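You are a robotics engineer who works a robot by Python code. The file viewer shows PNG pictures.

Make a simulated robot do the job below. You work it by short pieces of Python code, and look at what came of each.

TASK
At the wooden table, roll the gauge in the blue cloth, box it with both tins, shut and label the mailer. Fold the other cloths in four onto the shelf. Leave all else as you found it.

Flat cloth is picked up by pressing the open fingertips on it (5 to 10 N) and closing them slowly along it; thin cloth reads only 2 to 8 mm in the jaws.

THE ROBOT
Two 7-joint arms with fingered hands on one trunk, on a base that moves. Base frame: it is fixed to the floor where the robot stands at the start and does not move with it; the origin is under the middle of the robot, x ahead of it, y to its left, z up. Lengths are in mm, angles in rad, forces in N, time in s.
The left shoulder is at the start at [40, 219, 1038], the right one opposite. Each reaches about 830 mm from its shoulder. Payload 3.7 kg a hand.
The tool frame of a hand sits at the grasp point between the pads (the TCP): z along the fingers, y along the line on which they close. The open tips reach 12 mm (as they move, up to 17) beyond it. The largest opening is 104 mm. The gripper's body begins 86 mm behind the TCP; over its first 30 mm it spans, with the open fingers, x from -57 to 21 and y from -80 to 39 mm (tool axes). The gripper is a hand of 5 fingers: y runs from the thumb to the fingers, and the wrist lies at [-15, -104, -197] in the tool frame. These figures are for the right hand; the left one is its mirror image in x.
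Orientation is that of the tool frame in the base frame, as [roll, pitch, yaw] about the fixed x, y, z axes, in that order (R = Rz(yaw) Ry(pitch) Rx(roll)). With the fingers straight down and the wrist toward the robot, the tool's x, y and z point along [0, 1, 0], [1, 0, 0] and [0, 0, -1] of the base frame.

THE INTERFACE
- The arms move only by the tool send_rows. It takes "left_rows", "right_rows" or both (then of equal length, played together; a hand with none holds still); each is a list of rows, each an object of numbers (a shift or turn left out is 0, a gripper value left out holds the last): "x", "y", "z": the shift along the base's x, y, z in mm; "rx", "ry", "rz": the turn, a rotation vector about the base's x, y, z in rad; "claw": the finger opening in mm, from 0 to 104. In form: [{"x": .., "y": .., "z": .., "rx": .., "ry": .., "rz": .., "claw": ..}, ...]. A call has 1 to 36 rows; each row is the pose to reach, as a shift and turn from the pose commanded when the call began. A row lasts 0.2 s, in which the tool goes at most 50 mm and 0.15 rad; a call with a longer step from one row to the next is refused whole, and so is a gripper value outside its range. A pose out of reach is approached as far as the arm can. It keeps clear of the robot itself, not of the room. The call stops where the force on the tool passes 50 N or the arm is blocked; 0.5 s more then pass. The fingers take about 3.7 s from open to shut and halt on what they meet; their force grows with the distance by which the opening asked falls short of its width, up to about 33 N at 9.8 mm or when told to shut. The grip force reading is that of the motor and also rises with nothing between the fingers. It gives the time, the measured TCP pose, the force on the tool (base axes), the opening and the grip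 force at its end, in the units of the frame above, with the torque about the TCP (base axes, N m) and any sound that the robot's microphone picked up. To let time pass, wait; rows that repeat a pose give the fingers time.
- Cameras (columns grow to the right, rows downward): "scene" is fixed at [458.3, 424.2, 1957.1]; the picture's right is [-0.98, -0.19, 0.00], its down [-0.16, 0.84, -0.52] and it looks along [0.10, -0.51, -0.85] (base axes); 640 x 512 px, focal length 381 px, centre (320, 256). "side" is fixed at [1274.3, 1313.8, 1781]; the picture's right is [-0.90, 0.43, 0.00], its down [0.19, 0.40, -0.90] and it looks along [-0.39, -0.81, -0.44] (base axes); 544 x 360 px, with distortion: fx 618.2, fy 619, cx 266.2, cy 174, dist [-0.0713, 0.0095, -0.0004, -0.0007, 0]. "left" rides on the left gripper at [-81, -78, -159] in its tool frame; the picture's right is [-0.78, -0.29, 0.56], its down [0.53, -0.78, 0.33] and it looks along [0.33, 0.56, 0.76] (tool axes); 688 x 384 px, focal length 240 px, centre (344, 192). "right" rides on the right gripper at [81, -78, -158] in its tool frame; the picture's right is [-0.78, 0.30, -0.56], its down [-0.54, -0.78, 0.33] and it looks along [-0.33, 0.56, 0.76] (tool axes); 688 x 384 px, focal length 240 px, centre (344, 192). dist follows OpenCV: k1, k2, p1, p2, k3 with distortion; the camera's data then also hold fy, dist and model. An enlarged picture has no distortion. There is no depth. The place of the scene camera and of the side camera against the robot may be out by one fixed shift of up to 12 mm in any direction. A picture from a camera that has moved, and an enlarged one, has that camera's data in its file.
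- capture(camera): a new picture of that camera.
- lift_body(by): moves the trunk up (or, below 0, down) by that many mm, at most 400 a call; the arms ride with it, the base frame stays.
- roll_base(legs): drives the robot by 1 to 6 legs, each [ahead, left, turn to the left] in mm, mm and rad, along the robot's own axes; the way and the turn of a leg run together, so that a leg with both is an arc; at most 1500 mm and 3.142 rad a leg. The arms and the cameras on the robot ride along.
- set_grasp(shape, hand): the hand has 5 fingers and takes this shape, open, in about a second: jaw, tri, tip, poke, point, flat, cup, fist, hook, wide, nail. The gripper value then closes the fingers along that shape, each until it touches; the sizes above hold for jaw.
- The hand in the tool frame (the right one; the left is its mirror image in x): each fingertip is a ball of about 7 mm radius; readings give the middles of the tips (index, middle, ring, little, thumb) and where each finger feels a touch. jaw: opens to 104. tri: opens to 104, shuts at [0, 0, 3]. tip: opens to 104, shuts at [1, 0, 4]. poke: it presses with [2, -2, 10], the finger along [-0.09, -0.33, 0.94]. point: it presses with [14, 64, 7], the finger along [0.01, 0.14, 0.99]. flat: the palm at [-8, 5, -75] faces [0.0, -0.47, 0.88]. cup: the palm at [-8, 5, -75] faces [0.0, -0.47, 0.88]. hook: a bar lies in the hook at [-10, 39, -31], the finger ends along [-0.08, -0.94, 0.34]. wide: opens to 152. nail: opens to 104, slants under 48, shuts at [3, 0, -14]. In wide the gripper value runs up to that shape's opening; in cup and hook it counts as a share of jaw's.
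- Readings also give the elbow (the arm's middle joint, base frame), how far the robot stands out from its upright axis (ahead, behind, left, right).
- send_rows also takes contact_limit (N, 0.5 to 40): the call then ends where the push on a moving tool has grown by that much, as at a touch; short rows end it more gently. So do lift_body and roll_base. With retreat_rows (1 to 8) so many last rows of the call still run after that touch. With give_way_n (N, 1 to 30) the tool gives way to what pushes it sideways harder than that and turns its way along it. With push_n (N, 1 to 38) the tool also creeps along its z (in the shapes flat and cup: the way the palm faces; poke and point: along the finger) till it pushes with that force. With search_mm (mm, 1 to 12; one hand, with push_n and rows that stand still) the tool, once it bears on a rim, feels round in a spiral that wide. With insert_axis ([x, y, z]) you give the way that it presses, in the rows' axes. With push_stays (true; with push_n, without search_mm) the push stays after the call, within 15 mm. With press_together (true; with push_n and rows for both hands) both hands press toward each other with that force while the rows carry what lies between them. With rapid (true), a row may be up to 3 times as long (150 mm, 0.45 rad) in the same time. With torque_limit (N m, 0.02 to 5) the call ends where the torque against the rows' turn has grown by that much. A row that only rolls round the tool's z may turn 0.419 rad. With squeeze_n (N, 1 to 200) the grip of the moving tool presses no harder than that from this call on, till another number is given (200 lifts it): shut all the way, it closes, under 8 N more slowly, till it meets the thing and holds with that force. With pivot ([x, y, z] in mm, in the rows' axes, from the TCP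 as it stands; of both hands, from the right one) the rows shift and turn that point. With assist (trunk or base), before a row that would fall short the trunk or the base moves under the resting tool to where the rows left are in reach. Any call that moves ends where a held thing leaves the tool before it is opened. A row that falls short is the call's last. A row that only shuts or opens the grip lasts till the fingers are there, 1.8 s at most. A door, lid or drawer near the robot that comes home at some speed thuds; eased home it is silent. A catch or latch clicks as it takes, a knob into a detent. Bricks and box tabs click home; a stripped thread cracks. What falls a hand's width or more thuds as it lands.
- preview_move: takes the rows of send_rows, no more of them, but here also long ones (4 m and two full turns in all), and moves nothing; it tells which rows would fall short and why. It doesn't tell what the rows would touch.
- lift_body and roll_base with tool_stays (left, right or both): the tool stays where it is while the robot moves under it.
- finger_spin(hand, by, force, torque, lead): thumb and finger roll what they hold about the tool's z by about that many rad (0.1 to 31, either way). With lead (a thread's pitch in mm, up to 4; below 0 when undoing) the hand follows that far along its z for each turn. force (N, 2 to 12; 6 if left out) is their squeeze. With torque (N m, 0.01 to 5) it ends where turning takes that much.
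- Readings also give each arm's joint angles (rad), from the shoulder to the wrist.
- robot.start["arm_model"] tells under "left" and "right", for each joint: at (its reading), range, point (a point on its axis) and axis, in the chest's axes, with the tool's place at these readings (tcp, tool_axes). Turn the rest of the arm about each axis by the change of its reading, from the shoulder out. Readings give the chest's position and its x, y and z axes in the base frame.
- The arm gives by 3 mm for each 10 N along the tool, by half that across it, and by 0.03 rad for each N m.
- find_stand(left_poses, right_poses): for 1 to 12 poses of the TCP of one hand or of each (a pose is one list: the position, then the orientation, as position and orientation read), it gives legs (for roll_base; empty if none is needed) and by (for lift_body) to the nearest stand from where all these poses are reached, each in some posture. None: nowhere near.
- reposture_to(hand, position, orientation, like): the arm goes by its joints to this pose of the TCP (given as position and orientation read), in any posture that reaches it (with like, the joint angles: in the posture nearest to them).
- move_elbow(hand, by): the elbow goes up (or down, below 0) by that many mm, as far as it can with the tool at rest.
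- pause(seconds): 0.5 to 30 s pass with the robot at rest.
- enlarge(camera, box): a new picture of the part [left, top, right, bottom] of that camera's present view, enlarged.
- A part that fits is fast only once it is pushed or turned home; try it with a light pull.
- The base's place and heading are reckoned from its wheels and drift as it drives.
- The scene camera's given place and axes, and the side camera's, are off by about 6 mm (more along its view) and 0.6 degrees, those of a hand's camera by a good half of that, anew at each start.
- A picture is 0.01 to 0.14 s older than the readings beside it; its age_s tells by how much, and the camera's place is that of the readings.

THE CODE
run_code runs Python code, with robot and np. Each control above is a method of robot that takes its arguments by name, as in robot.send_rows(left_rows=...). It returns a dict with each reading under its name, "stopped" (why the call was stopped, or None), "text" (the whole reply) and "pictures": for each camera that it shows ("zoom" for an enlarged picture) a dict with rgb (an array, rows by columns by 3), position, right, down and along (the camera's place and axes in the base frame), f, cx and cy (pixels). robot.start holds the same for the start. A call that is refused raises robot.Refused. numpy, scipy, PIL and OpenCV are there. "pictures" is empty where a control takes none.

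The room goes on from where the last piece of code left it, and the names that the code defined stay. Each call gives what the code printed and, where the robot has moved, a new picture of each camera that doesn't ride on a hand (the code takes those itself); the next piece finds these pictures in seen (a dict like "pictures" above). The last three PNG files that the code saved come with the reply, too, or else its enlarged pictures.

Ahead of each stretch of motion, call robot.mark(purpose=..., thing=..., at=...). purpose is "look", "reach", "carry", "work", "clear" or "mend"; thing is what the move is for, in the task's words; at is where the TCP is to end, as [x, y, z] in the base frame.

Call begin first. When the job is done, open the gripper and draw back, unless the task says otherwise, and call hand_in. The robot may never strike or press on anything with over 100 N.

Request:
begin()

```text
The code runs in /workdir/runs/start0.
time_s: 0.0
left_position: [503.7, -44.7, 981.8]
left_orientation: [-3.136, 0.002, 1.577]
left_contact_force: [0.0, 0.0, 0.0]
left_ft_torque: [0.0, 0.0, 0.0]
left_gripper_width: 103.6
left_gripper_force: 0.1
left_shape: jaw
left_fingertips: [[-6.1, 58.4, 2.7], [10.7, 58.1, 4.0], [28.3, 59.6, 0.0], [42.4, 57.1, -18.9], [0.1, -58.6, 2.0]]
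left_joint angles: [1.784, 0.166, -1.367, 1.58, 1.145, -1.691, 1.351]
left_elbow: [347.8, 252.0, 1108.9]
right_position: [146.6, -466.7, 945.4]
right_orientation: [3.136, 0.002, 1.564]
right_contact_force: [0.0, 0.0, 0.0]
right_ft_torque: [0.0, 0.0, 0.0]
right_gripper_width: 103.6
right_gripper_force: 0.1
right_shape: jaw
right_fingertips: [[5.5, 58.4, 2.7], [-11.0, 58.8, 5.0], [-27.9, 59.5, 0.1], [-43.5, 57.1, -19.3], [0.5, -59.2, 2.0]]
right_joint angles: [2.409, 0.215, 1.281, 2.323, 1.274, 1.62, 0.572]
right_elbow: [240.0, -305.0, 1269.9]
trunk travel left (down, up): [-276.0, 196.0]
robot x, y, heading: [1.2, -0.9, 0.0]
stands out: [580.0, 410.0, 310.0, 530.0]
chest position: [1.1, -1.8, 1038.0]
chest axes: [[1.0, 0.0, -0.0011], [0.0, 1.0, 0.0015], [0.0011, -0.0015, 1.0]]
at 0 s; pictures: scene, side
```

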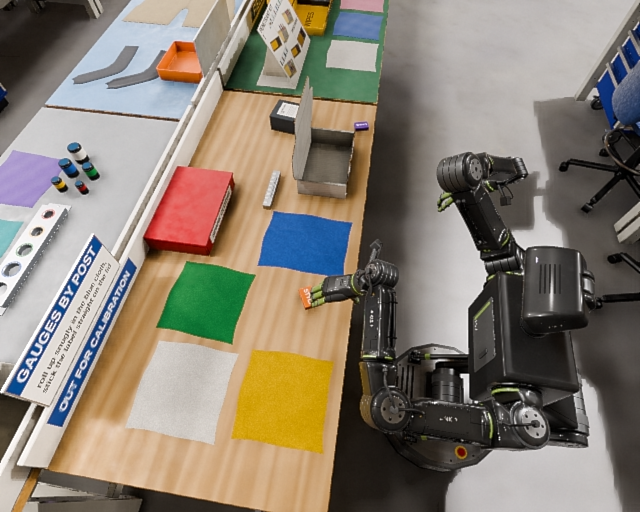

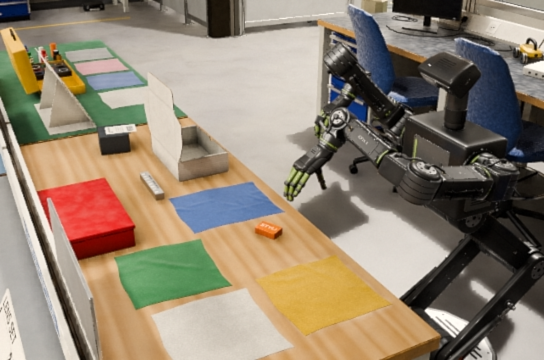

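```python
print(robot.start.keys())
for k,v in robot.start.items():
    if k not in('pictures','text'): print(k, v)
for k,p in robot.start['pictures'].items():
    print(k,{a:b for a,b in p.items() if a!='rgb'})
from PIL import Image
def zoom(cam,box,name=None):
    r=robot.enlarge(camera=cam,box=box)
    p=r['pictures']['zoom']
    if name: Image.fromarray(p['rgb']).save(name)
    return p
z1=zoom('scene',[240,60,400,220],'a.png')
z2=zoom('scene',[0,220,200,440],'b.png')
z3=zoom('side',[80,60,260,210],'c.png')
print(z1['rgb'].shape)
```

```text
dict_keys(['stopped', 'text', 'time_s', 'left_position', 'left_orientation', 'left_contact_force', 'left_ft_torque', 'left_gripper_width', 'left_gripper_force', 'left_shape', 'left_fingertips', 'left_joint angles', 'left_elbow', 'right_position', 'right_orientation', 'right_contact_force', 'right_ft_torque', 'right_gripper_width', 'right_gripper_force', 'right_shape', 'right_fingertips', 'right_joint angles', 'right_elbow', 'trunk travel left (down, up)', 'robot x, y, heading', 'stands out', 'chest position', 'chest axes', 'pictures', 'arm_model'])
stopped None
time_s 0.0
left_position [503.7, -44.7, 981.8]
left_orientation [-3.136, 0.002, 1.577]
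left_contact_force [0.0, 0.0, 0.0]
left_ft_torque [0.0, 0.0, 0.0]
left_gripper_width 103.6
left_gripper_force 0.1
left_shape jaw
left_fingertips [[-6.1, 58.4, 2.7], [10.7, 58.1, 4.0], [28.3, 59.6, 0.0], [42.4, 57.1, -18.9], [0.1, -58.6, 2.0]]
left_joint angles [1.784, 0.166, -1.367, 1.58, 1.145, -1.691, 1.351]
left_elbow [347.8, 252.0, 1108.9]
right_position [146.6, -466.7, 945.4]
right_orientation [3.136, 0.002, 1.564]
right_contact_force [0.0, 0.0, 0.0]
right_ft_torque [0.0, 0.0, 0.0]
right_gripper_width 103.6
right_gripper_force 0.1
right_shape jaw
right_fingertips [[5.5, 58.4, 2.7], [-11.0, 58.8, 5.0], [-27.9, 59.5, 0.1], [-43.5, 57.1, -19.3], [0.5, -59.2, 2.0]]
right_joint angles [2.409, 0.215, 1.281, 2.323, 1.274, 1.62, 0.572]
right_elbow [240.0, -305.0, 1269.9]
trunk travel left (down, up) [-276.0, 196.0]
robot x, y, heading [1.2, -0.9, 0.0]
stands out [580.0, 410.0, 310.0, 530.0]
chest position [1.1, -1.8, 1038.0]
chest axes [[1.0, 0.0, -0.0011], [0.0, 1.0, 0.0015], [0.0011, -0.0015, 1.0]]
arm_model {'left': {'at': [1.78338, 0.16511, -1.36694, 1.57865, 1.14494, -1.69175, 1.35088], 'range': [[-1.15192, 2.96706], [-0.40143, 2.56563], [-2.56563, 2.56563], [0.03491, 2.51327], [-2.86234, 2.86234], [-2.00713, 2.00713], [-3.00197, 3.00197]], 'point': [[38.9, 152.2, 0.4], [38.9, 220.7, 0.3], [130.6, 236.4, 20.2], [347.0, 253.6, 71.2], [376.3, 166.2, 97.2], [397.5, -26.4, 143.3], [430.5, -26.4, 99.3]], 'axis': [[0.0, -1.0, 0.0015], [-0.212, 0.0015, 0.9773], [-0.964, -0.1647, -0.2089], [0.2401, -0.2011, -0.9497], [-0.1067, 0.9669, -0.2317], [-0.7794, -0.2261, -0.5843], [-0.5999, 0.0007, 0.8001]], 'slides': [False, False, False, False, False, False, False], 'tcp': [501.6, -41.8, -54.1], 'tool_axes': [[-0.0061, 1.0, -0.0054], [1.0, 0.0061, -0.0024], [-0.0023, -0.0054, -1.0]]},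 'right': {'at': [2.40925, 0.21468, 1.28177, 2.32373, 1.27426, 1.61984, 0.57194], 'range': [[-1.15192, 2.96706], [-0.40143, 2.56563], [-2.56563, 2.56563], [0.03491, 2.51327], [-2.86234, 2.86234], [-2.00713, 2.00713], [-3.00197, 3.00197]], 'point': [[38.9, -149.1, 0.9], [38.9, -217.6, 1.0], [101.0, -237.8, 70.2], [238.9, -303.6, 232.5], [178.0, -369.9, 199.8], [38.6, -477.1, 106.5], [72.0, -477.6, 62.9]], 'axis': [[0.0, -1.0, 0.0015], [0.7443, -0.001, -0.6679], [0.6525, -0.212, 0.7275], [0.6728, -0.2795, -0.685], [-0.7005, -0.5384, -0.4684], [0.424, -0.842, 0.3336], [0.6077, -0.0086, -0.7941]], 'slides': [False, False, False, False, False, False, False], 'tcp': [144.6, -463.9, -90.0], 'tool_axes': [[0.0069, 1.0, -0.0056], [0.9999, -0.0068, 0.0074], [0.0074, -0.0056, -1.0]]}}
scene {'position': array([ 458.3,  424.2, 1957.1]), 'right': array([-0.982, -0.189,  0.   ]), 'down': array([-0.1611,  0.8366, -0.5236]), 'along': array([ 0.099 , -0.5141, -0.852 ]), 'f': 380.9, 'cx': 320.0, 'cy': 256.0, 'age_s': 0.096}
right {'position': array([  68.6, -384.1, 1102. ]), 'right': array([ 0.2877, -0.7762,  0.561 ]), 'down': array([-0.7785, -0.5308, -0.3351]), 'along': array([ 0.5578, -0.3404, -0.7569]), 'f': 239.5, 'cx': 344.0, 'cy': 192.0, 'age_s': 0.052}
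left {'position': array([ 426.5, -126.1, 1140.7]), 'right': array([-0.2932, -0.7797, -0.5532]), 'down': array([-0.7817,  0.5287, -0.3309]), 'along': array([ 0.5505,  0.3353, -0.7645]), 'f': 239.5, 'cx': 344.0, 'cy': 192.0, 'age_s': 0.034}
side {'position': array([1274.3, 1313.8, 1781. ]), 'right': array([-0.9029,  0.4299,  0.    ]), 'down': array([ 0.1884,  0.3957, -0.8989]), 'along': array([-0.3864, -0.8115, -0.4382]), 'f': 618.2, 'cx': 266.2, 'cy': 174.0, 'fy': 619.0, 'dist': array([-0.0713,  0.0095, -0.0004, -0.0007,  0.    ]), 'model': 'radial', 'age_s': 0.079}
(512, 640, 3)
at 0 s; pictures: a.png, b.png, c.png
```

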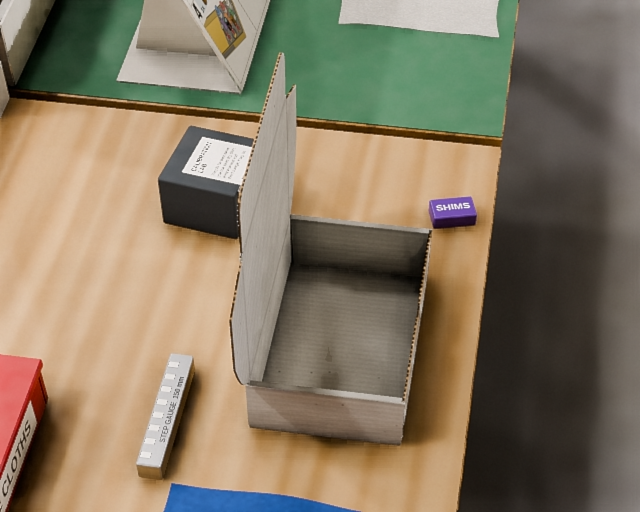

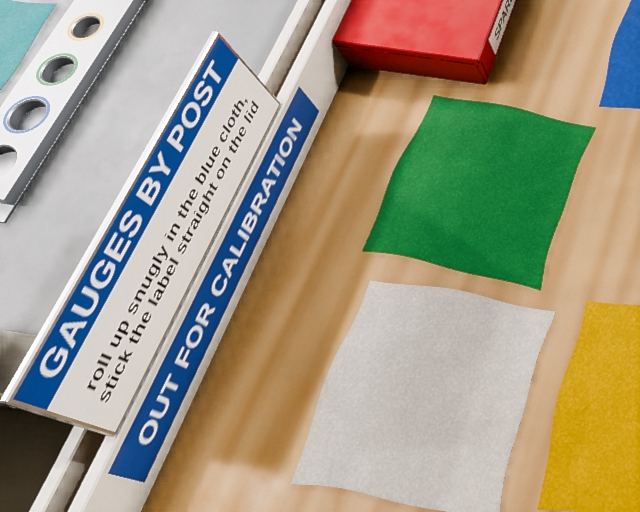

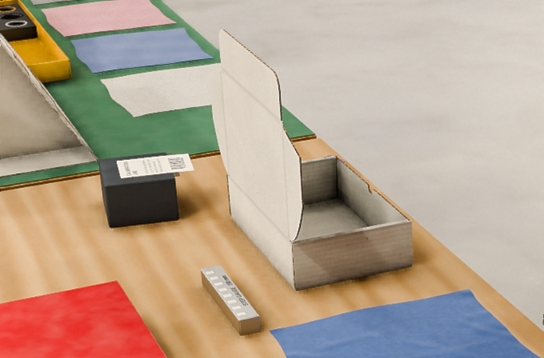

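```python
z1=zoom('side',[140,65,240,190],'a.png')
z2=zoom('scene',[130,150,300,286],'b.png')
z3=zoom('side',[90,110,150,160],'c.png')
```

```text
at 0 s; pictures: a.png, b.png, c.png
```

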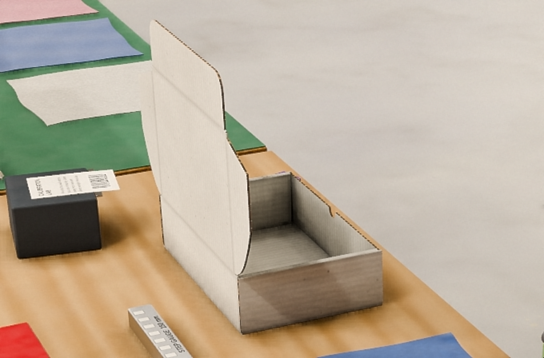

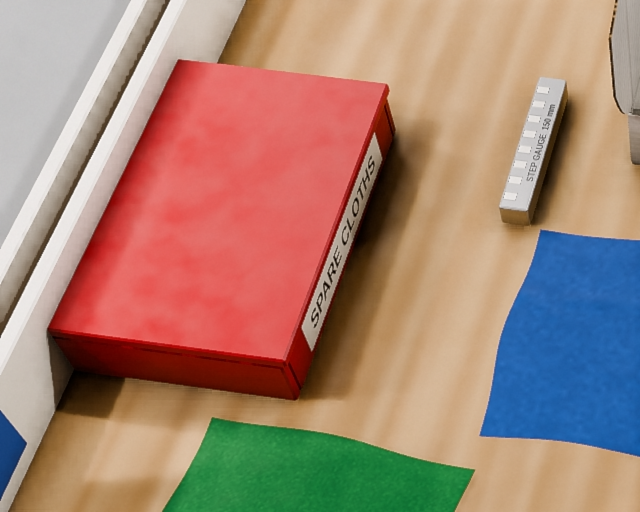

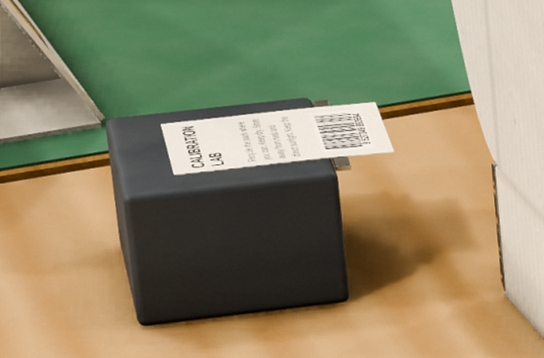

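```python
def cap(cam,name=None):
    p=robot.capture(camera=cam)['pictures'][cam]
    if name: Image.fromarray(p['rgb']).save(name)
    return p
L0=cap('left','a.png');R0=cap('right','b.png')
z3=zoom('side',[220,190,320,260],'c.png')
```

```text
at 0 s; pictures: a.png, b.png, c.png
```

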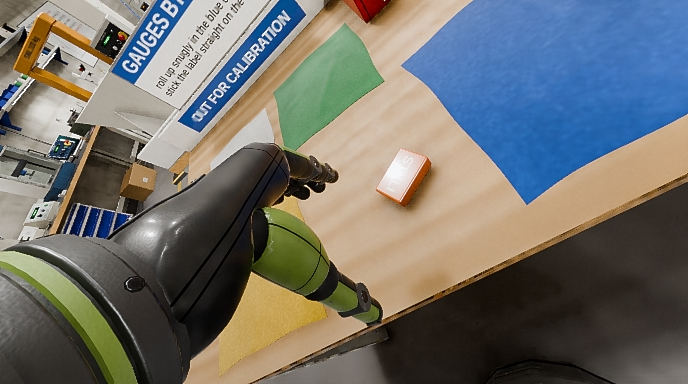

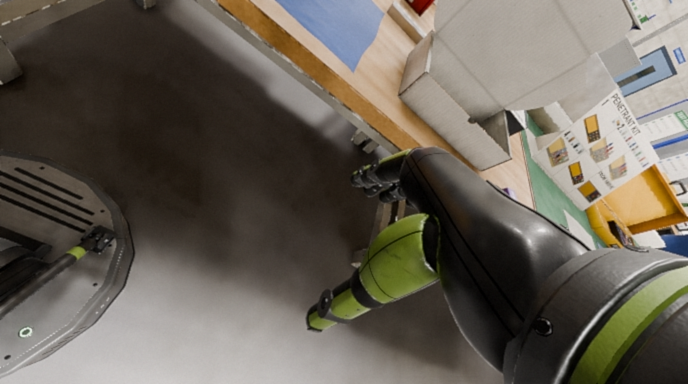

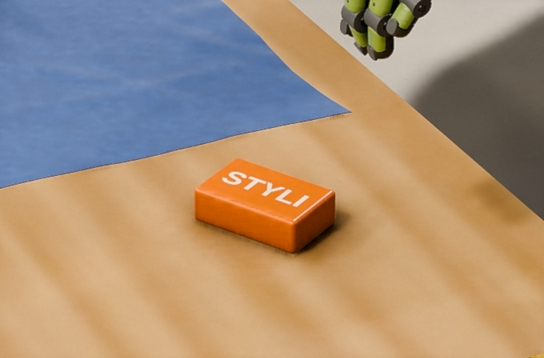

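```python
import cv2
from scipy.spatial.transform import Rotation as Rot
np.set_printoptions(precision=1,suppress=True)
def ray(p,u,v):
    f=p['f'];fy=p.get('fy',f)
    x=(u-p['cx'])/f;y=(v-p['cy'])/fy
    if 'dist' in p and p['dist'] is not None:
        K=np.array([[f,0,p['cx']],[0,fy,p['cy']],[0,0,1]],float)
        x,y=cv2.undistortPoints(np.array([[[u,v]]],float),K,np.array(p['dist'],float))[0,0]
    d=np.array(p['along'])+x*np.array(p['right'])+y*np.array(p['down'])
    return np.array(p['position'],float),d/np.linalg.norm(d)
def onz(p,u,v,z):
    o,d=ray(p,u,v);return o+d*(z-o[2])/d[2]
def tri(*obs):
    A=np.zeros((3,3));b=np.zeros(3);rs=[]
    for p,u,v in obs:
        o,d=ray(p,u,v);M=np.eye(3)-np.outer(d,d);A+=M;b+=M@o;rs.append((o,M))
    X=np.linalg.solve(A,b)
    return X,[round(float(np.linalg.norm(M@(X-o))),1) for o,M in rs]
def proj(p,X):
    d=np.array(X,float)-p['position']
    x=d@p['right']/(d@p['along']);y=d@p['down']/(d@p['along'])
    if 'dist' in p and p['dist'] is not None:
        k1,k2,p1,p2,k3=p['dist'];r2=x*x+y*y;k=1+k1*r2+k2*r2*r2+k3*r2**3
        x,y=x*k+2*p1*x*y+p2*(r2+2*x*x),y*k+p1*(r2+2*y*y)+2*p2*x*y
    return np.array([p['cx']+p['f']*x,p['cy']+p.get('fy',p['f'])*y])
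S0=cap('scene');D0=cap('side')
cs={'blue':[(274,211),(350,222),(344,276),(258,265)],'green':[(186,261),(254,275),(233,344),(157,327)],'white':[(159,341),(238,354),(213,443),(126,427)],'yellow':[(253,350),(332,355),(323,453),(232,437)]}
ds={'blue':[(168,199),(251,181),(284,211),(194,233)],'green':[(114,257),(200,239),(231,285),(135,310)],'white':[(151,315),(246,288)],'yellow':[(256,279),(336,255),(391,304),(305,336)]}
for k in cs:
    for a,b in zip(cs[k],ds[k]):
        print(k,tri((S0,*a),(D0,*b)))
za=zoom('scene',[245,195,365,291],'a.png');zb=zoom('side',[160,160,300,253],'b.png')
print({a:b for a,b in za.items() if a!='rgb'})
```

```text
blue (array([ 799.5, -423.9,  824.4]), [2.4, 2.4])
blue (array([ 508. , -418.7,  831.6]), [0.9, 0.9])
blue (array([ 494.4, -196. ,  824. ]), [1.1, 1.1])
blue (array([ 794.2, -184.5,  826. ]), [2.6, 2.6])
green (array([1039.8, -149.4,  832.2]), [2.3, 2.3])
green (array([ 793.4, -139.6,  831.7]), [0.5, 0.5])
green (array([793.4,  99.3, 826. ]), [3.1, 3.1])
green (array([1044.6,   91.5,  824.1]), [2.7, 2.7])
white (array([1016.3,  134.9,  831. ]), [2.5, 2.5])
white (array([766.4, 128.5, 828.8]), [0.7, 0.7])
yellow (array([726.8, 107.3, 830. ]), [2.4, 2.4])
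yellow (array([481.8,  83.8, 825.2]), [8.8, 8.8])
yellow (array([467., 340., 825.]), [1.0, 1.0])
yellow (array([715.3, 348.9, 823.6]), [0.3, 0.3])
{'position': array([ 458.3,  424.2, 1957.1]), 'right': array([-1. , -0.2,  0. ]), 'down': array([-0.2,  0.8, -0.5]), 'along': array([ 0.1, -0.5, -0.9]), 'f': 2031.6, 'cx': 400.0, 'cy': 325.3, 'age_s': 0.096}
at 0 s; pictures: a.png, b.png
```

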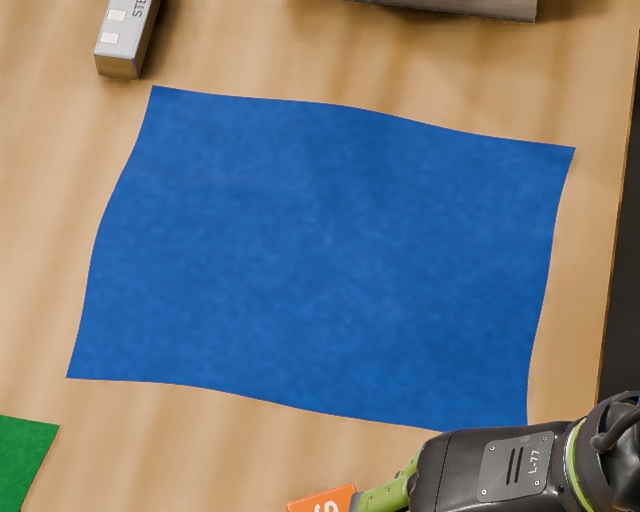

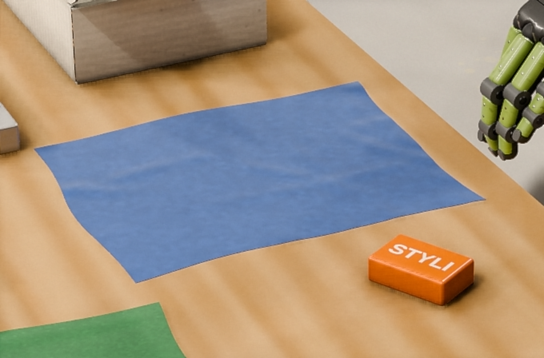

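```python
np.set_printoptions(precision=2,suppress=True)
def projN(p,X):
    d=X-p['position'];w=d@p['along']
    x=d@p['right']/w;y=d@p['down']/w
    if 'dist' in p and p['dist'] is not None:
        k1,k2,p1,p2,k3=p['dist'];r2=x*x+y*y;k=1+k1*r2+k2*r2*r2+k3*r2**3
        x,y=x*k+2*p1*x*y+p2*(r2+2*x*x),y*k+p1*(r2+2*y*y)+2*p2*x*y
    u=p['cx']+p['f']*x;v=p['cy']+p.get('fy',p['f'])*y
    u=np.where(w>0,u,-1e4)
    return u,v
def ortho(p,xr,yr,z,s=1.0,grid=50,name=None,marks=()):
    # picture: up = +x, left = +y
    xs=np.arange(xr[1],xr[0],-1/s);ys=np.arange(yr[1],yr[0],-1/s)
    X,Y=np.meshgrid(xs,ys,indexing='ij')
    P=np.stack([X,Y,np.full_like(X,z)],-1)
    u,v=projN(p,P)
    im=cv2.remap(p['rgb'],(u-0.5).astype(np.float32),(v-0.5).astype(np.float32),cv2.INTER_LINEAR)
    im=np.ascontiguousarray(im)
    if grid:
        ov=im.copy()
        for x in np.arange(np.ceil(xr[0]/grid)*grid,xr[1],grid):
            r=int(round((xr[1]-x)*s));cv2.line(ov,(0,r),(im.shape[1],r),(255,255,255),1)
        for y in np.arange(np.ceil(yr[0]/grid)*grid,yr[1],grid):
            c=int(round((yr[1]-y)*s));cv2.line(ov,(c,0),(c,im.shape[0]),(255,255,255),1)
        im=cv2.addWeighted(im,0.72,ov,0.28,0)
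        for x in np.arange(np.ceil(xr[0]/grid)*grid,xr[1],grid):
            r=int(round((xr[1]-x)*s));cv2.putText(im,str(int(x)),(0,r-2),0,0.4,(0,255,255),1)
        for y in np.arange(np.ceil(yr[0]/grid)*grid,yr[1],grid):
            c=int(round((yr[1]-y)*s));cv2.putText(im,str(int(y)),(c+1,12),0,0.38,(0,255,255),1)
    for m in marks:
        cv2.circle(im,(int(round((yr[1]-m[1])*s)),int(round((xr[1]-m[0])*s))),3,(255,0,255),1)
    if name: Image.fromarray(im).save(name)
    return im
def zbox(cam,pts,pad=4):
    base=S0 if cam=='scene' else D0
    uv=np.array([proj(base,q) for q in pts]);W,H=(640,512) if cam=='scene' else (544,360)
    lo=uv.min(0)-pad;hi=uv.max(0)+pad
    c=(lo+hi)/2;w=max(hi[0]-lo[0],(hi[1]-lo[1])*W/H);w=min(w,W);h=w*H/W
    l=np.clip(c[0]-w/2,0,W-w);t=np.clip(c[1]-h/2,0,H-h)
    return [int(l),int(t),int(np.ceil(l+w-1e-6)),int(np.ceil(t+h-1e-6))]
def zat(cam,xr,yr,zr,name=None):
    pts=[(x,y,z) for x in xr for y in yr for z in zr]
    return zoom(cam,zbox(cam,pts),name)
def top(xr,yr,z,s=1.0,name='a.png',cam='scene',grid=50,marks=()):
    p=zat(cam,xr,yr,[z]);ortho(p,xr,yr,z,s,grid,name,marks);return p
TZ=826
top([400,1250],[-500,500],TZ,1.0,'a.png')
top([400,1250],[-1200,-300],TZ,1.0,'b.png')
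```

```text
at 0 s; pictures: a.png, b.png
```

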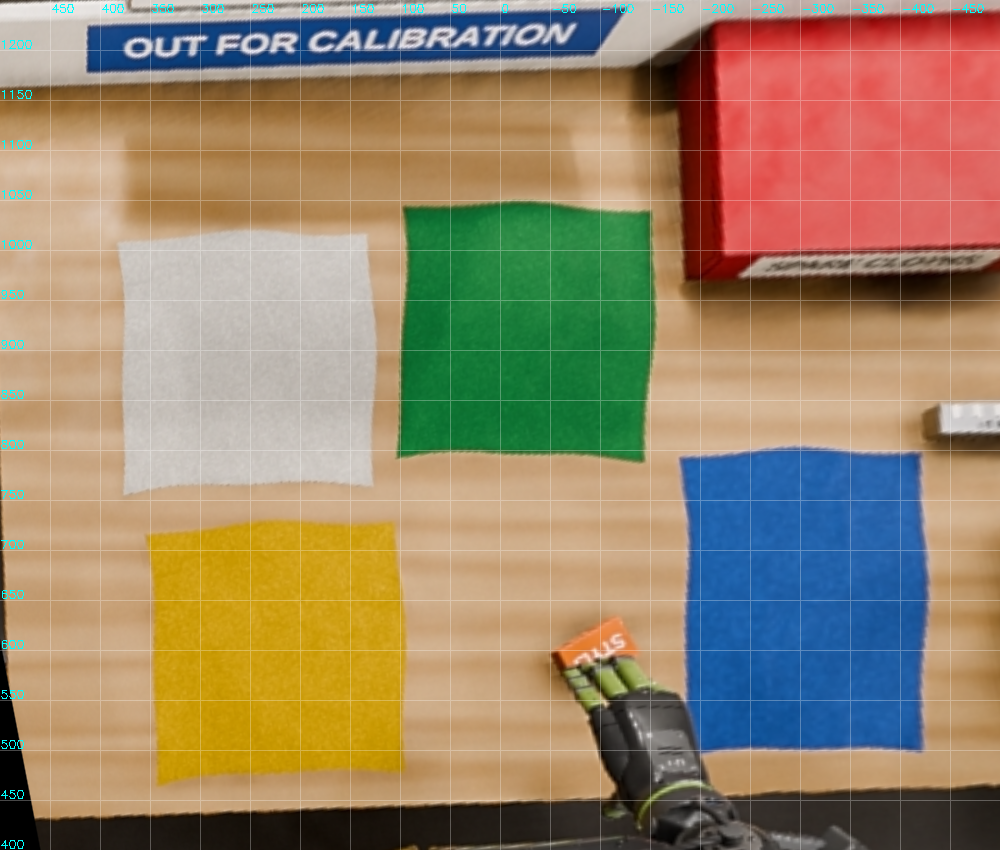

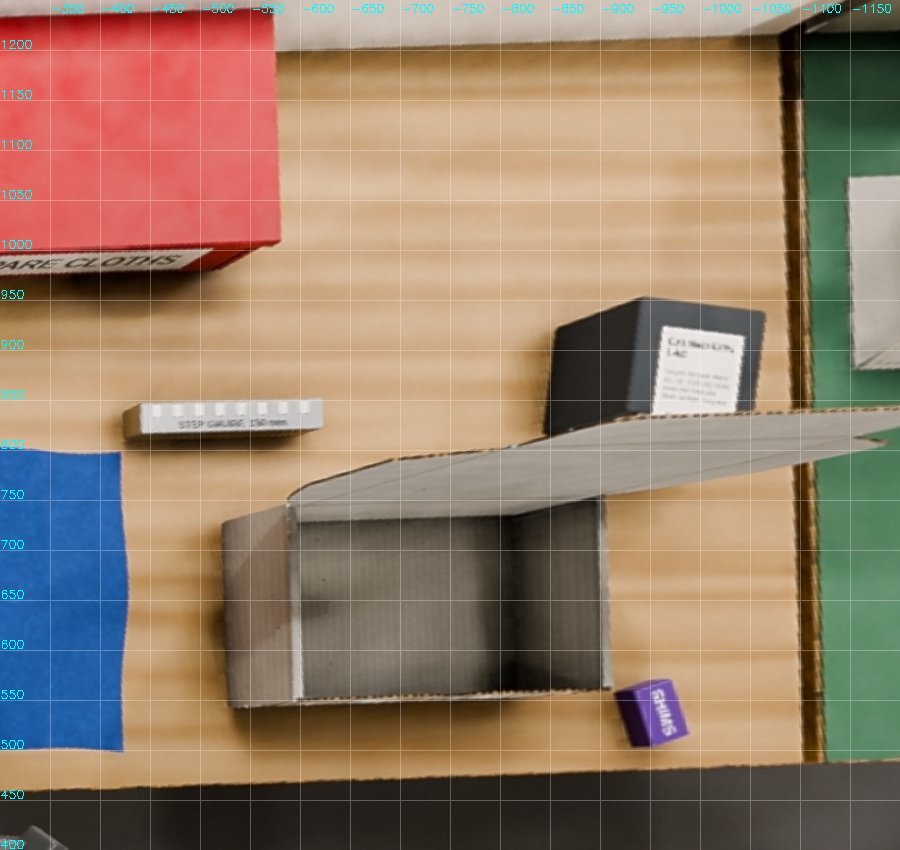

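```python
za=zoom('scene',[270,72,395,172],'a.png');zb=zoom('scene',[270,125,370,205],'b.png');zc=zoom('right',[385,0,645,175],'c.png')
```

```text
at 0 s; pictures: a.png, b.png, c.png
```

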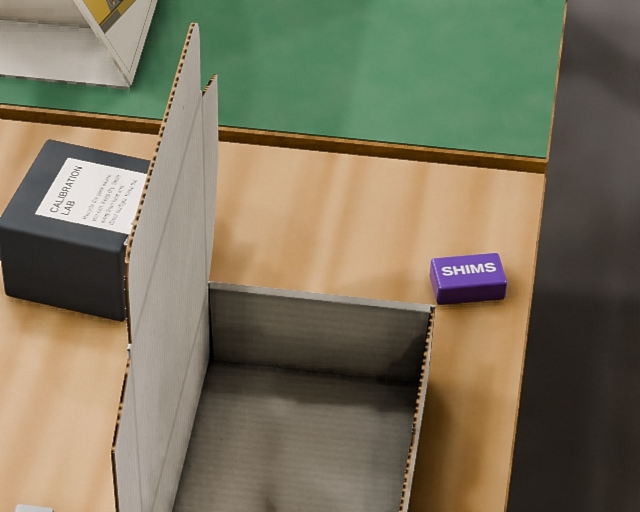

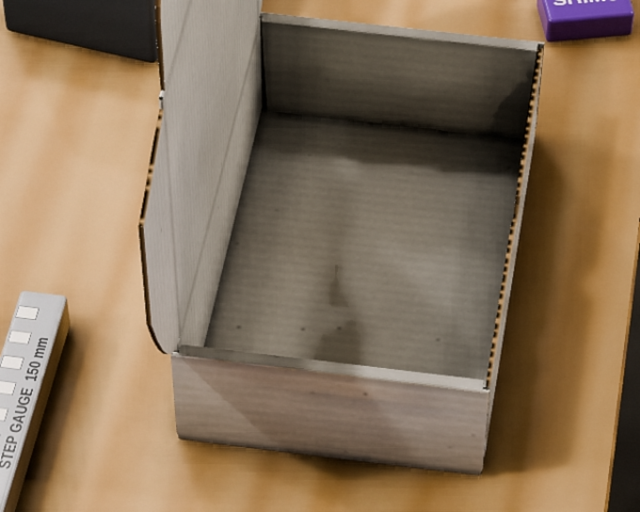

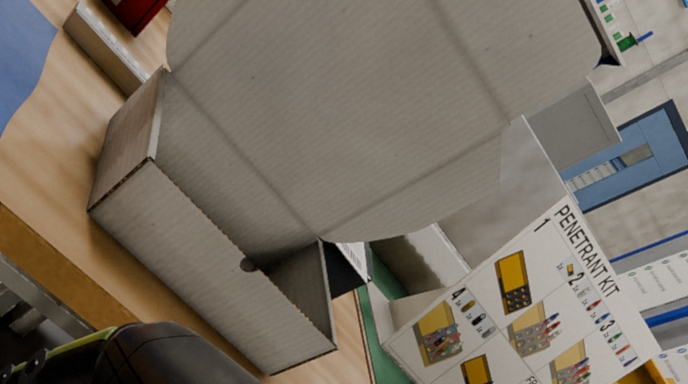

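```python
zd=zoom('side',[125,68,225,134],'a.png');ze=zoom('side',[140,118,240,184],'b.png');zf=zoom('side',[20,165,160,265],'c.png')
```

```text
at 0 s; pictures: a.png, b.png, c.png
```

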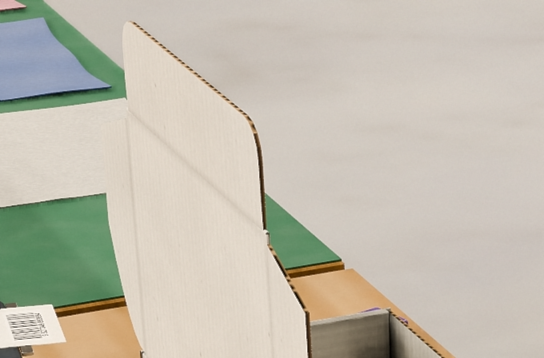

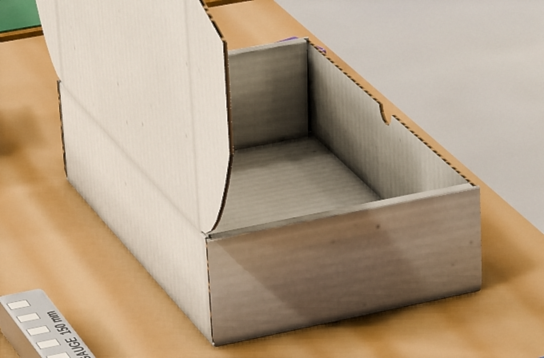

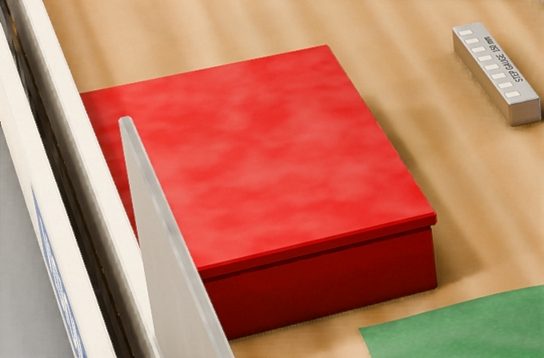

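```python
P={'FLt':[(zb,488,390),(ze,477,186),(zc,150,158)],'FRt':[(zb,543,44),(ze,307,38),(zc,336,348)],'BLt':[(zb,173,353),(ze,206,236),(zc,163,66)],'BRt':[(zb,261,14),(zc,320,238)],
'FLb':[(zb,483,472),(ze,481,290),(zc,87,210)],'BLb':[(zb,178,437),(ze,213,345)],'lidL':[(za,129,350),(zd,267,232)],'lidR':[(za,203,92),(zd,128,113),(zc,510,122)],
'tuckR':[(za,193,24),(zd,130,22)],'tuckL':[(za,128,245),(zd,252,120)],'wingL':[(zb,140,222),(ze,223,42)],'wingR':[(za,216,75),(zc,500,190)]}
for k,o in P.items(): print(k,*tri(*o), [tri(o[0],o[1])[0]] if len(o)>2 else '')
zg=zoom('scene',[130,150,300,286]);zh=zoom('side',[90,110,150,160]);zi=zoom('scene',[262,90,322,138],'a.png');zj=zoom('scene',[245,160,305,213],'b.png');zk=zoom('side',[120,162,185,205],'c.png')
for k,o in {'shelfFR':[(zg,388,85),(zf,327,45)],'shelfFL':[(zg,286,361),(zf,436,212)],'shelfFLb':[(zg,297,399),(zf,437,287)]}.items(): print(k,*tri(*o))
```

```text
FLt [ 545.61 -531.54  908.82] [8.5, 7.3, 15.3] [array([ 544.6 , -529.28,  900.67])]
FRt [ 554.09 -826.18  909.58] [9.3, 8.8, 17.5] [array([ 555.04, -825.18,  899.77])]
BLt [ 728.97 -524.73  910.77] [9.7, 5.7, 14.5] [array([ 728.61, -521.26,  904.02])]
BRt [ 729.2  -809.48  922.38] [12.6, 12.6] 
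FLb [ 545.86 -530.62  835.53] [7.5, 8.1, 14.7] [array([ 543.3 , -532.04,  824.91])]
BLb [ 729.26 -522.37  828.33] [2.0, 2.0] 
lidL [ 727.5  -532.43 1082.1 ] [2.1, 2.1] 
lidR [ 733.83 -803.89 1090.7 ] [8.6, 11.8, 19.0] [array([ 736.12, -811.56, 1076.18])]
tuckR [ 736.09 -785.72 1146.08] [1.4, 1.4] 
tuckL [ 727.7  -550.64 1148.33] [0.6, 0.6] 
wingL [ 726.13 -472.29 1051.65] [1.0, 1.0] 
wingR [ 729.26 -865.34 1068.32] [14.7, 14.7] 
shelfFR [ 977.15 -520.74  895.6 ] [3.1, 3.1]
shelfFL [ 963.95 -185.53  896.22] [3.0, 3.0]
shelfFLb [ 970.39 -185.05  829.35] [2.0, 2.0]
at 0 s; pictures: a.png, b.png, c.png
```

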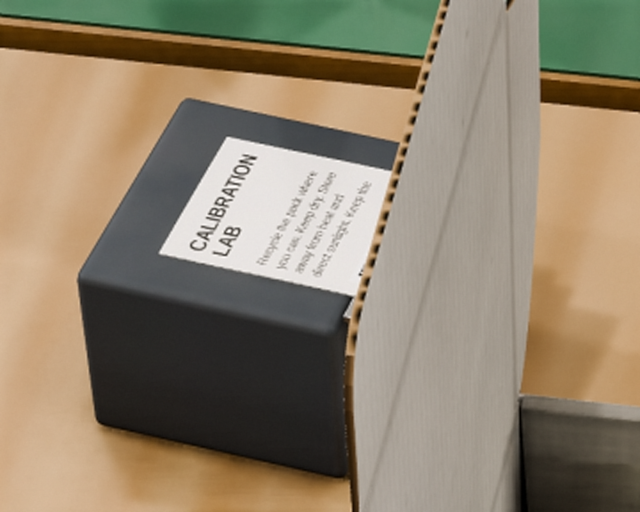

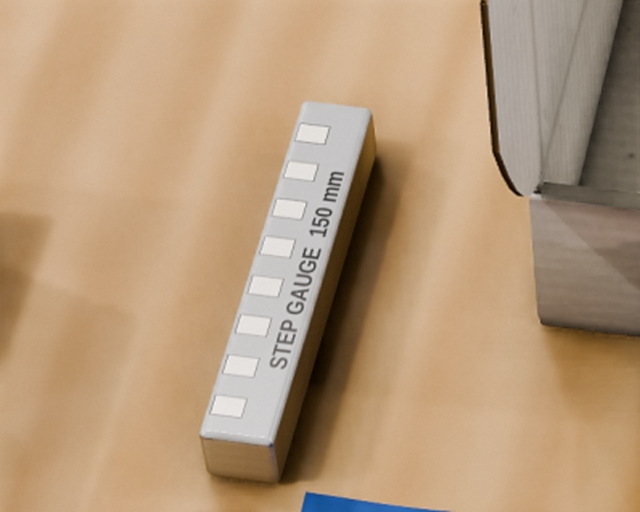

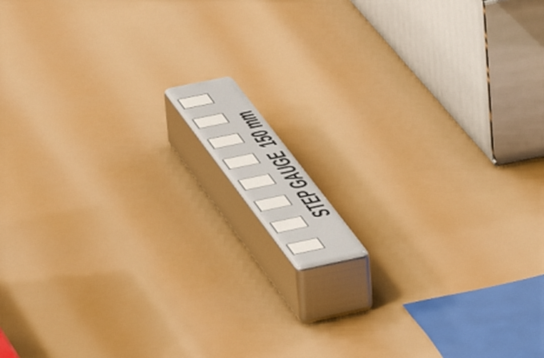

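```python
l1=zoom('left',[340,40,560,220],'a.png');l2=zoom('left',[200,0,420,170],'b.png');r1=zoom('right',[280,0,440,100],'c.png')
```

```text
at 0 s; pictures: a.png, b.png, c.png
```

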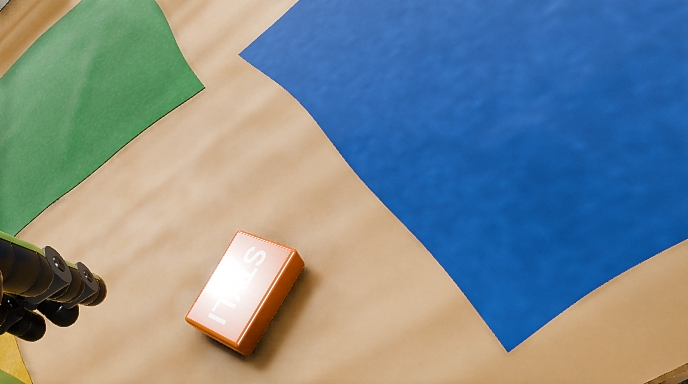

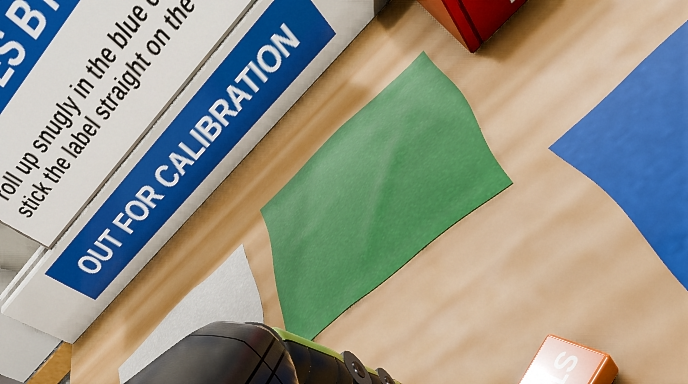

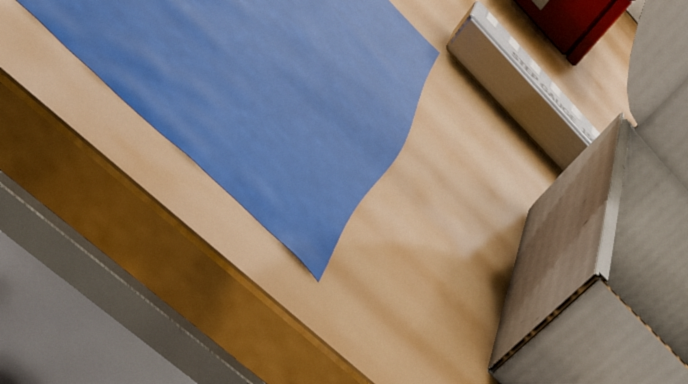

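```python
def Rof(o): return Rot.from_euler('xyz',o).as_matrix()
def tips(st,h):
    R=Rof(st[h+'_orientation']);return np.array(st[h+'_position'])+np.array(st[h+'_fingertips'])@R.T
def draw(p,pts,name,col=(255,0,255),r=4):
    im=np.ascontiguousarray(p['rgb'].copy())
    for q in pts:
        u,v=proj(p,q);cv2.circle(im,(int(round(u)),int(round(v))),r,col,1)
    Image.fromarray(im).save(name)
st=robot.start
tl=tips(st,'left');tr=tips(st,'right')
f1=zoom('side',zbox('side',tl,14));draw(f1,tl,'a.png')
f2=zoom('scene',zbox('scene',tl,18));draw(f2,tl,'b.png')
f3=zoom('scene',zbox('scene',tr,18));draw(f3,tr,'c.png')
for f,t in((f1,tl),(f2,tl),(f3,tr)): print([proj(f,q).round() for q in t])
```

```text
[array([119., 194.]), array([143., 217.]), array([163., 230.]), array([191., 196.]), array([423., 131.])]
[array([172., 209.]), array([164., 252.]), array([150., 290.]), array([148., 305.]), array([490., 276.])]
[array([165., 302.]), array([164., 273.]), array([167., 231.]), array([188., 169.]), array([478., 339.])]
at 0 s; pictures: a.png, b.png, c.png
```

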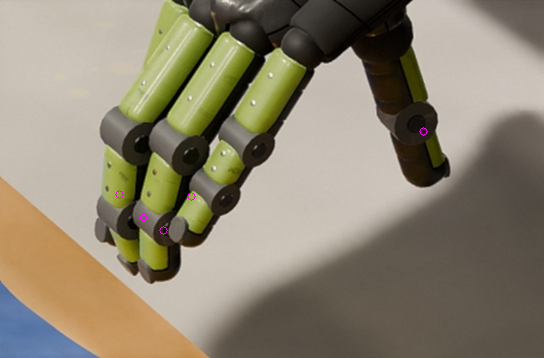

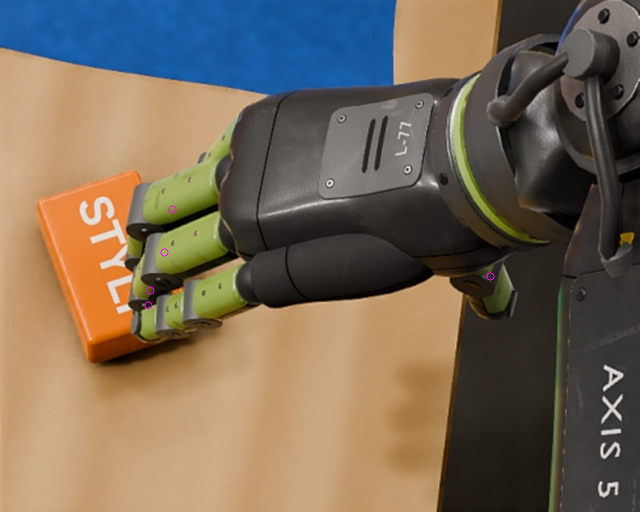

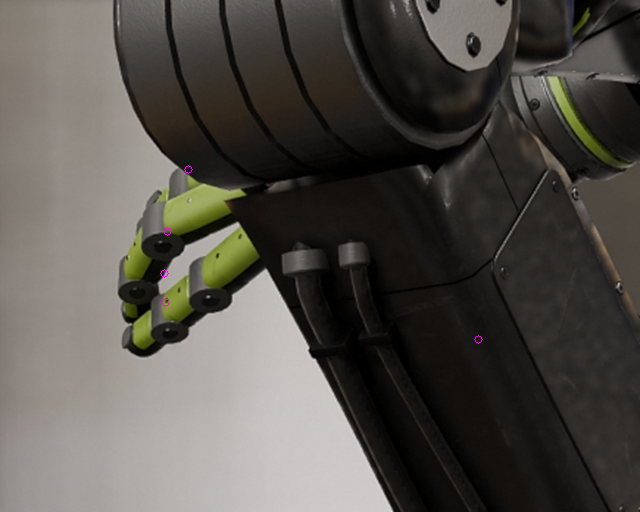

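```python
from scipy.optimize import least_squares
sA=zoom('scene',[245,195,365,291]);dA=zoom('side',[160,160,300,253]);sB=zoom('scene',[0,220,200,440])
dB=zoom('side',[100,225,270,337],'a.png');dC=zoom('side',[235,240,405,352],'b.png');sC=zoom('scene',[200,335,350,465],'c.png')
```

```text
at 0 s; pictures: a.png, b.png, c.png
```

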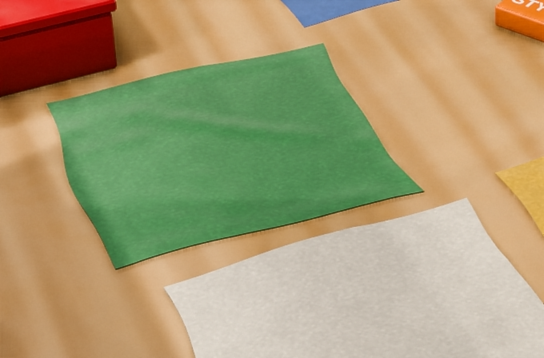

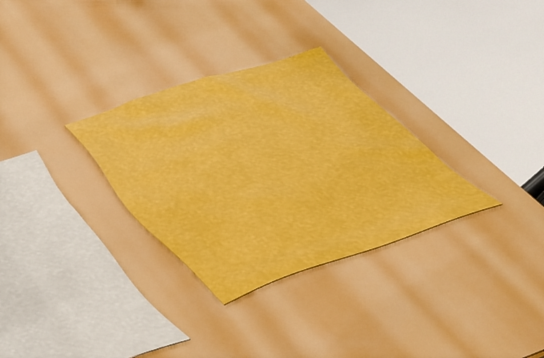

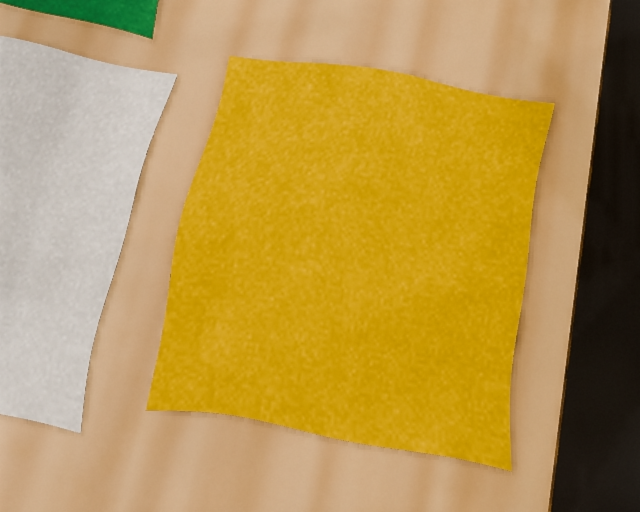

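```python
OBS={ # name: (kind, [(cam,pic,u,v)])
'bFR':('t',[('scene',sA,153,86),('side',dA,34,149),('right',r1,439,52)]),
'bNR':('t',[('scene',sA,576,148),('side',dA,358,82),('right',r1,319,282)]),
'bFL':('t',[('scene',sA,66,377),('side',dA,136,282),('left',l1,239,55)]),
'bNL':('t',[('side',dA,486,199),('left',l1,508,352)]),
'gNR':('t',[('scene',zg,475,469),('side',dB,324,44),('left',l1,205,88)]),
'gFR':('t',[('scene',zg,212,418),('side',dB,47,103),('left',l2,423,51)]),
'gFL':('t',[('scene',sB,363,249),('side',dB,115,268),('left',l2,260,210)]),
'gNL':('t',[('scene',sC,153,39),('side',dB,424,191)]),
'wFR':('t',[('scene',sB,370,281),('side',dB,165,287),('left',l2,244,243)]),
'wNR':('t',[('scene',sC,177,74),('side',dB,467,198)]),
'wNL':('t',[('scene',sC,81,432),('side',dC,190,339)]),
'yFR':('t',[('scene',sC,230,56),('side',dC,65,125)]),
'yNR':('t',[('scene',sC,554,103),('side',dC,321,46),('left',L0,327,317)]),
'yNL':('t',[('scene',sC,512,470),('side',dC,502,204)]),
'yFL':('t',[('scene',sC,147,410),('side',dC,224,304)]),
'FLt':('f',[('scene',zb,488,390),('side',ze,477,186),('right',r1,597,275)]),
'FRt':('f',[('scene',zb,543,44),('side',ze,307,38),('right',zc,336,348)]),
'BLt':('f',[('scene',zb,173,353),('side',ze,206,236),('right',r1,621,114)]),
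'BRt':('f',[('scene',zb,261,14),('right',zc,320,238)]),
'FLb':('f',[('scene',zb,483,472),('side',ze,481,290),('right',r1,490,370)]),
'BLb':('f',[('scene',zb,178,437),('side',ze,213,345)]),
'lidL':('f',[('scene',za,129,350),('side',zd,267,232)]),
'lidR':('f',[('scene',za,203,92),('side',zd,128,113),('right',zc,510,122)]),
'shFLb':('f',[('scene',zg,297,399),('side',zf,437,287),('left',l2,474,53)]),
}
KN=[('side',f1,158,264,tl[2]),('side',f1,424,167,tl[4]),('side',f1,190,228,tl[3]),('scene',f2,495,302,tl[4]),('scene',f3,143,339,tr[0])]
cams=['scene','side','left','right']
def corr(p,c):
    q=dict(p);R=Rot.from_rotvec(c[3:6]).as_matrix()
    q['position']=p['position']+c[:3]
    for k in('right','down','along'): q[k]=R@p[k]
    return q
def solve():
    names=list(OBS);X0=np.array([tri(*[(o[1],o[2],o[3]) for o in OBS[n][1]])[0] for n in names])
    def unpack(x):
        C={c:x[6*i:6*i+6].copy() for i,c in enumerate(cams)}
        for c in C: C[c][3:]/=1000
        C['scene'][:3]+=x[24:27];C['side'][:3]+=x[24:27]
        return C,x[27],x[28:].reshape(-1,3)
    def rr(p,u,v,X):
        o,d=ray(p,u,v);w=X-o;e=w-d*(w@d);return e
    def res(x):
        C,tz,X=unpack(x);r=[]
        for i,c in enumerate(cams):
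            s=(5,8) if i<2 else (3.5,7)
            r+=list(x[6*i:6*i+3]/s[0])+list(x[6*i+3:6*i+6]/s[1])
        r+=list(x[24:27]/6)
        for n,Xi in zip(names,X):
            for c,p,u,v in OBS[n][1]: r+=list(rr(corr(p,C[c]),u,v,Xi)/(0.8 if OBS[n][0]=='t' else 1.5))
            if OBS[n][0]=='t': r.append((Xi[2]-tz)/0.7)
        for c,p,u,v,Xk in KN: r+=list(rr(corr(p,C[c]),u,v,Xk)/3)
        return np.array(r)
    s=least_squares(res,np.r_[np.zeros(27),826,X0.ravel()])
    C,tz,X=unpack(s.x)
    for n,Xi in zip(names,X): print(n,Xi,[round(np.linalg.norm(rr(corr(p,C[c]),u,v,Xi)),1) for c,p,u,v in OBS[n][1]])
    for c,p,u,v,Xk in KN: print(c,rr(corr(p,C[c]),u,v,Xk))
    print(tz,{c:(C[c][:3],C[c][3:]*1000) for c in C})
    return C,tz,dict(zip(names,X))
CC,tz,PT=solve()
```

```text
bFR [ 799.11 -424.18  841.03] [np.float64(0.5), np.float64(0.2), np.float64(0.3)]
bNR [ 498.03 -426.87  840.75] [np.float64(0.1), np.float64(0.5), np.float64(0.2)]
bFL [ 793.76 -182.42  841.04] [np.float64(0.3), np.float64(0.3), np.float64(0.4)]
bNL [ 493.09 -185.57  841.23] [np.float64(0.3), np.float64(0.3)]
gNR [ 788.03 -147.17  841.08] [np.float64(0.6), np.float64(0.7), np.float64(0.1)]
gFR [1039.68 -153.55  841.77] [np.float64(0.4), np.float64(0.8), np.float64(0.4)]
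gFL [1043.55   93.44  841.5 ] [np.float64(1.1), np.float64(0.4), np.float64(1.2)]
gNL [791.77 101.78 841.07] [np.float64(0.4), np.float64(0.3)]
wFR [1016.24  130.82  840.72] [np.float64(1.3), np.float64(0.7), np.float64(1.4)]
wNR [764.66 125.06 841.21] [np.float64(0.3), np.float64(0.3)]
wNL [755.44 373.7  840.88] [np.float64(0.3), np.float64(0.4)]
yFR [729.24 103.57 841.22] [np.float64(0.1), np.float64(0.2)]
yNR [478.01  92.65 841.81] [np.float64(0.6), np.float64(0.9), np.float64(0.3)]
yNL [464.66 341.19 840.88] [np.float64(0.3), np.float64(0.5)]
yFL [715.95 352.04 840.97] [np.float64(0.4), np.float64(0.4)]
FLt [ 544.18 -532.71  915.69] [np.float64(0.1), np.float64(0.3), np.float64(0.2)]
FRt [ 554.31 -830.52  915.04] [np.float64(0.3), np.float64(0.4), np.float64(0.4)]
BLt [ 728.19 -525.87  916.59] [np.float64(0.7), np.float64(1.9), np.float64(1.3)]
BRt [ 736.28 -818.42  918.7 ] [np.float64(0.7), np.float64(0.7)]
FLb [ 543.21 -532.84  842.44] [np.float64(0.9), np.float64(0.9), np.float64(0.5)]
BLb [ 728.7  -525.48  843.04] [np.float64(0.2), np.float64(0.2)]
lidL [ 728.08 -535.37 1096.27] [np.float64(0.5), np.float64(0.5)]
lidR [ 736.75 -809.77 1095.27] [np.float64(1.3), np.float64(2.6), np.float64(2.0)]
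shFLb [ 969.82 -187.7   841.49] [np.float64(0.4), np.float64(0.3), np.float64(0.3)]
side [-1.31  1.08 -0.62]
side [ 0.71 -0.23 -0.35]
side [ 0.26  0.72 -1.45]
scene [ 2.4  -0.66  0.27]
scene [-3.6  -1.11  1.85]
841.1438447607403 {'scene': (array([ 3.85,  3.66, 12.87]), array([-5.46,  2.67, -0.6 ])), 'side': (array([2.6 , 0.15, 1.92]), array([-3.98,  6.48,  0.67])), 'left': (array([-3.58, -2.3 , -0.83]), array([ 0.74, -0.6 , -3.02])), 'right': (array([ 0.67,  1.54, -1.45]), array([10.6 ,  6.94,  3.84]))}
at 0 s; pictures: none, as the robot has not moved
```

```python
def camR(p): return np.stack([p['right'],p['down'],p['along']],1)
HC={}
for h,p in(('left',L0),('right',R0)):
    R=camR(p);HC[h]=np.r_[R.T@CC[h][:3],R.T@CC[h][3:]]
def fix(cam,p):
    if cam in('scene','side'): return corr(p,CC[cam])
    R=camR(p);return corr(p,np.r_[R@HC[cam][:3],R@HC[cam][3:]])
def zoom(cam,box,name=None):
    p=robot.enlarge(camera=cam,box=[int(b) for b in box])['pictures']['zoom']
    if name: Image.fromarray(p['rgb']).save(name)
    q=fix(cam,p);q['raw']=p;return q
def cap(cam,name=None):
    p=robot.capture(camera=cam)['pictures'][cam]
    if name: Image.fromarray(p['rgb']).save(name)
    q=fix(cam,p);q['raw']=p;return q
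S0=cap('scene');D0=cap('side');TZ=840
fs=lambda p:fix('scene',p);fd=lambda p:fix('side',p)
for k,o in {'gFLt':[(fs(zj),200,434),(fd(zk),298,268)],'gNLt':[(fs(zj),273,444),(fd(zk),368,256)],'gFRt':[(fs(zj),303,101),(fd(zk),164,90)],'gNRt':[(fs(zj),371,108),(fd(zk),228,76)],'gNLb':[(fs(zj),279,483),(fd(zk),372,309)],
 'labFR':[(fs(zi),227,137),(fd(zh),161,124)],'labFL':[(fs(zi),159,253),(fd(zh),174,175)],'dispFLt':[(fs(zi),78,277),(fd(zh),122,197)],'dispFLb':[(fs(zi),97,424),(fd(zh),138,323)],
 'shelfFR':[(fs(zg),388,85),(fd(zf),327,45)],'shelfFL':[(fs(zg),286,361),(fd(zf),436,212)],
 'tuckR':[(fs(za),193,24),(fd(zd),130,22)],'tuckL':[(fs(za),128,245),(fd(zd),252,120)],'wingL':[(fs(zb),140,222),(fd(ze),223,42)]}.items(): print(k,*tri(*o))
print('label near',onz(fd(zh),377,102,922),onz(fd(zh),393,152,922))
print('shelf back',onz(fs(zg),178,60,909),onz(fs(zg),49,328,909))
t1=zoom('side',[240,212,300,252],'a.png');t2=zoom('scene',[335,105,385,145],'b.png');t3=zoom('right',[470,160,560,220],'c.png')
```

```text
gFLt [ 839.37 -425.55  865.71] [0.0, 0.0]
gNLt [ 811.05 -427.51  863.86] [0.1, 0.1]
gFRt [ 844.58 -603.01  866.01] [0.0, 0.0]
gNRt [ 816.67 -605.24  865.64] [0.4, 0.4]
gNLb [ 811.12 -427.    840.77] [0.0, 0.0]
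labFR [ 885.14 -952.05  917.41] [0.0, 0.0]
labFL [ 894.53 -877.13  916.93] [0.0, 0.0]
dispFLt [ 924.26 -860.86  914.81] [1.1, 1.1]
dispFLb [ 924.02 -859.85  843.81] [1.2, 1.2]
shelfFR [ 976.96 -523.67  909.07] [0.7, 0.7]
shelfFL [ 963.74 -187.6   908.79] [0.9, 0.9]
tuckR [ 736.88 -789.75 1161.  ] [0.4, 0.4]
tuckL [ 728.58 -553.6  1162.48] [1.0, 1.0]
wingL [ 726.59 -475.   1065.7 ] [0.7, 0.7]
label near [ 774.26 -923.88  922.  ] [ 785.3  -848.27  922.  ]
shelf back [1196.73 -515.26  909.  ] [1183.31 -179.95  909.  ]
at 0 s; pictures: a.png, b.png, c.png
```

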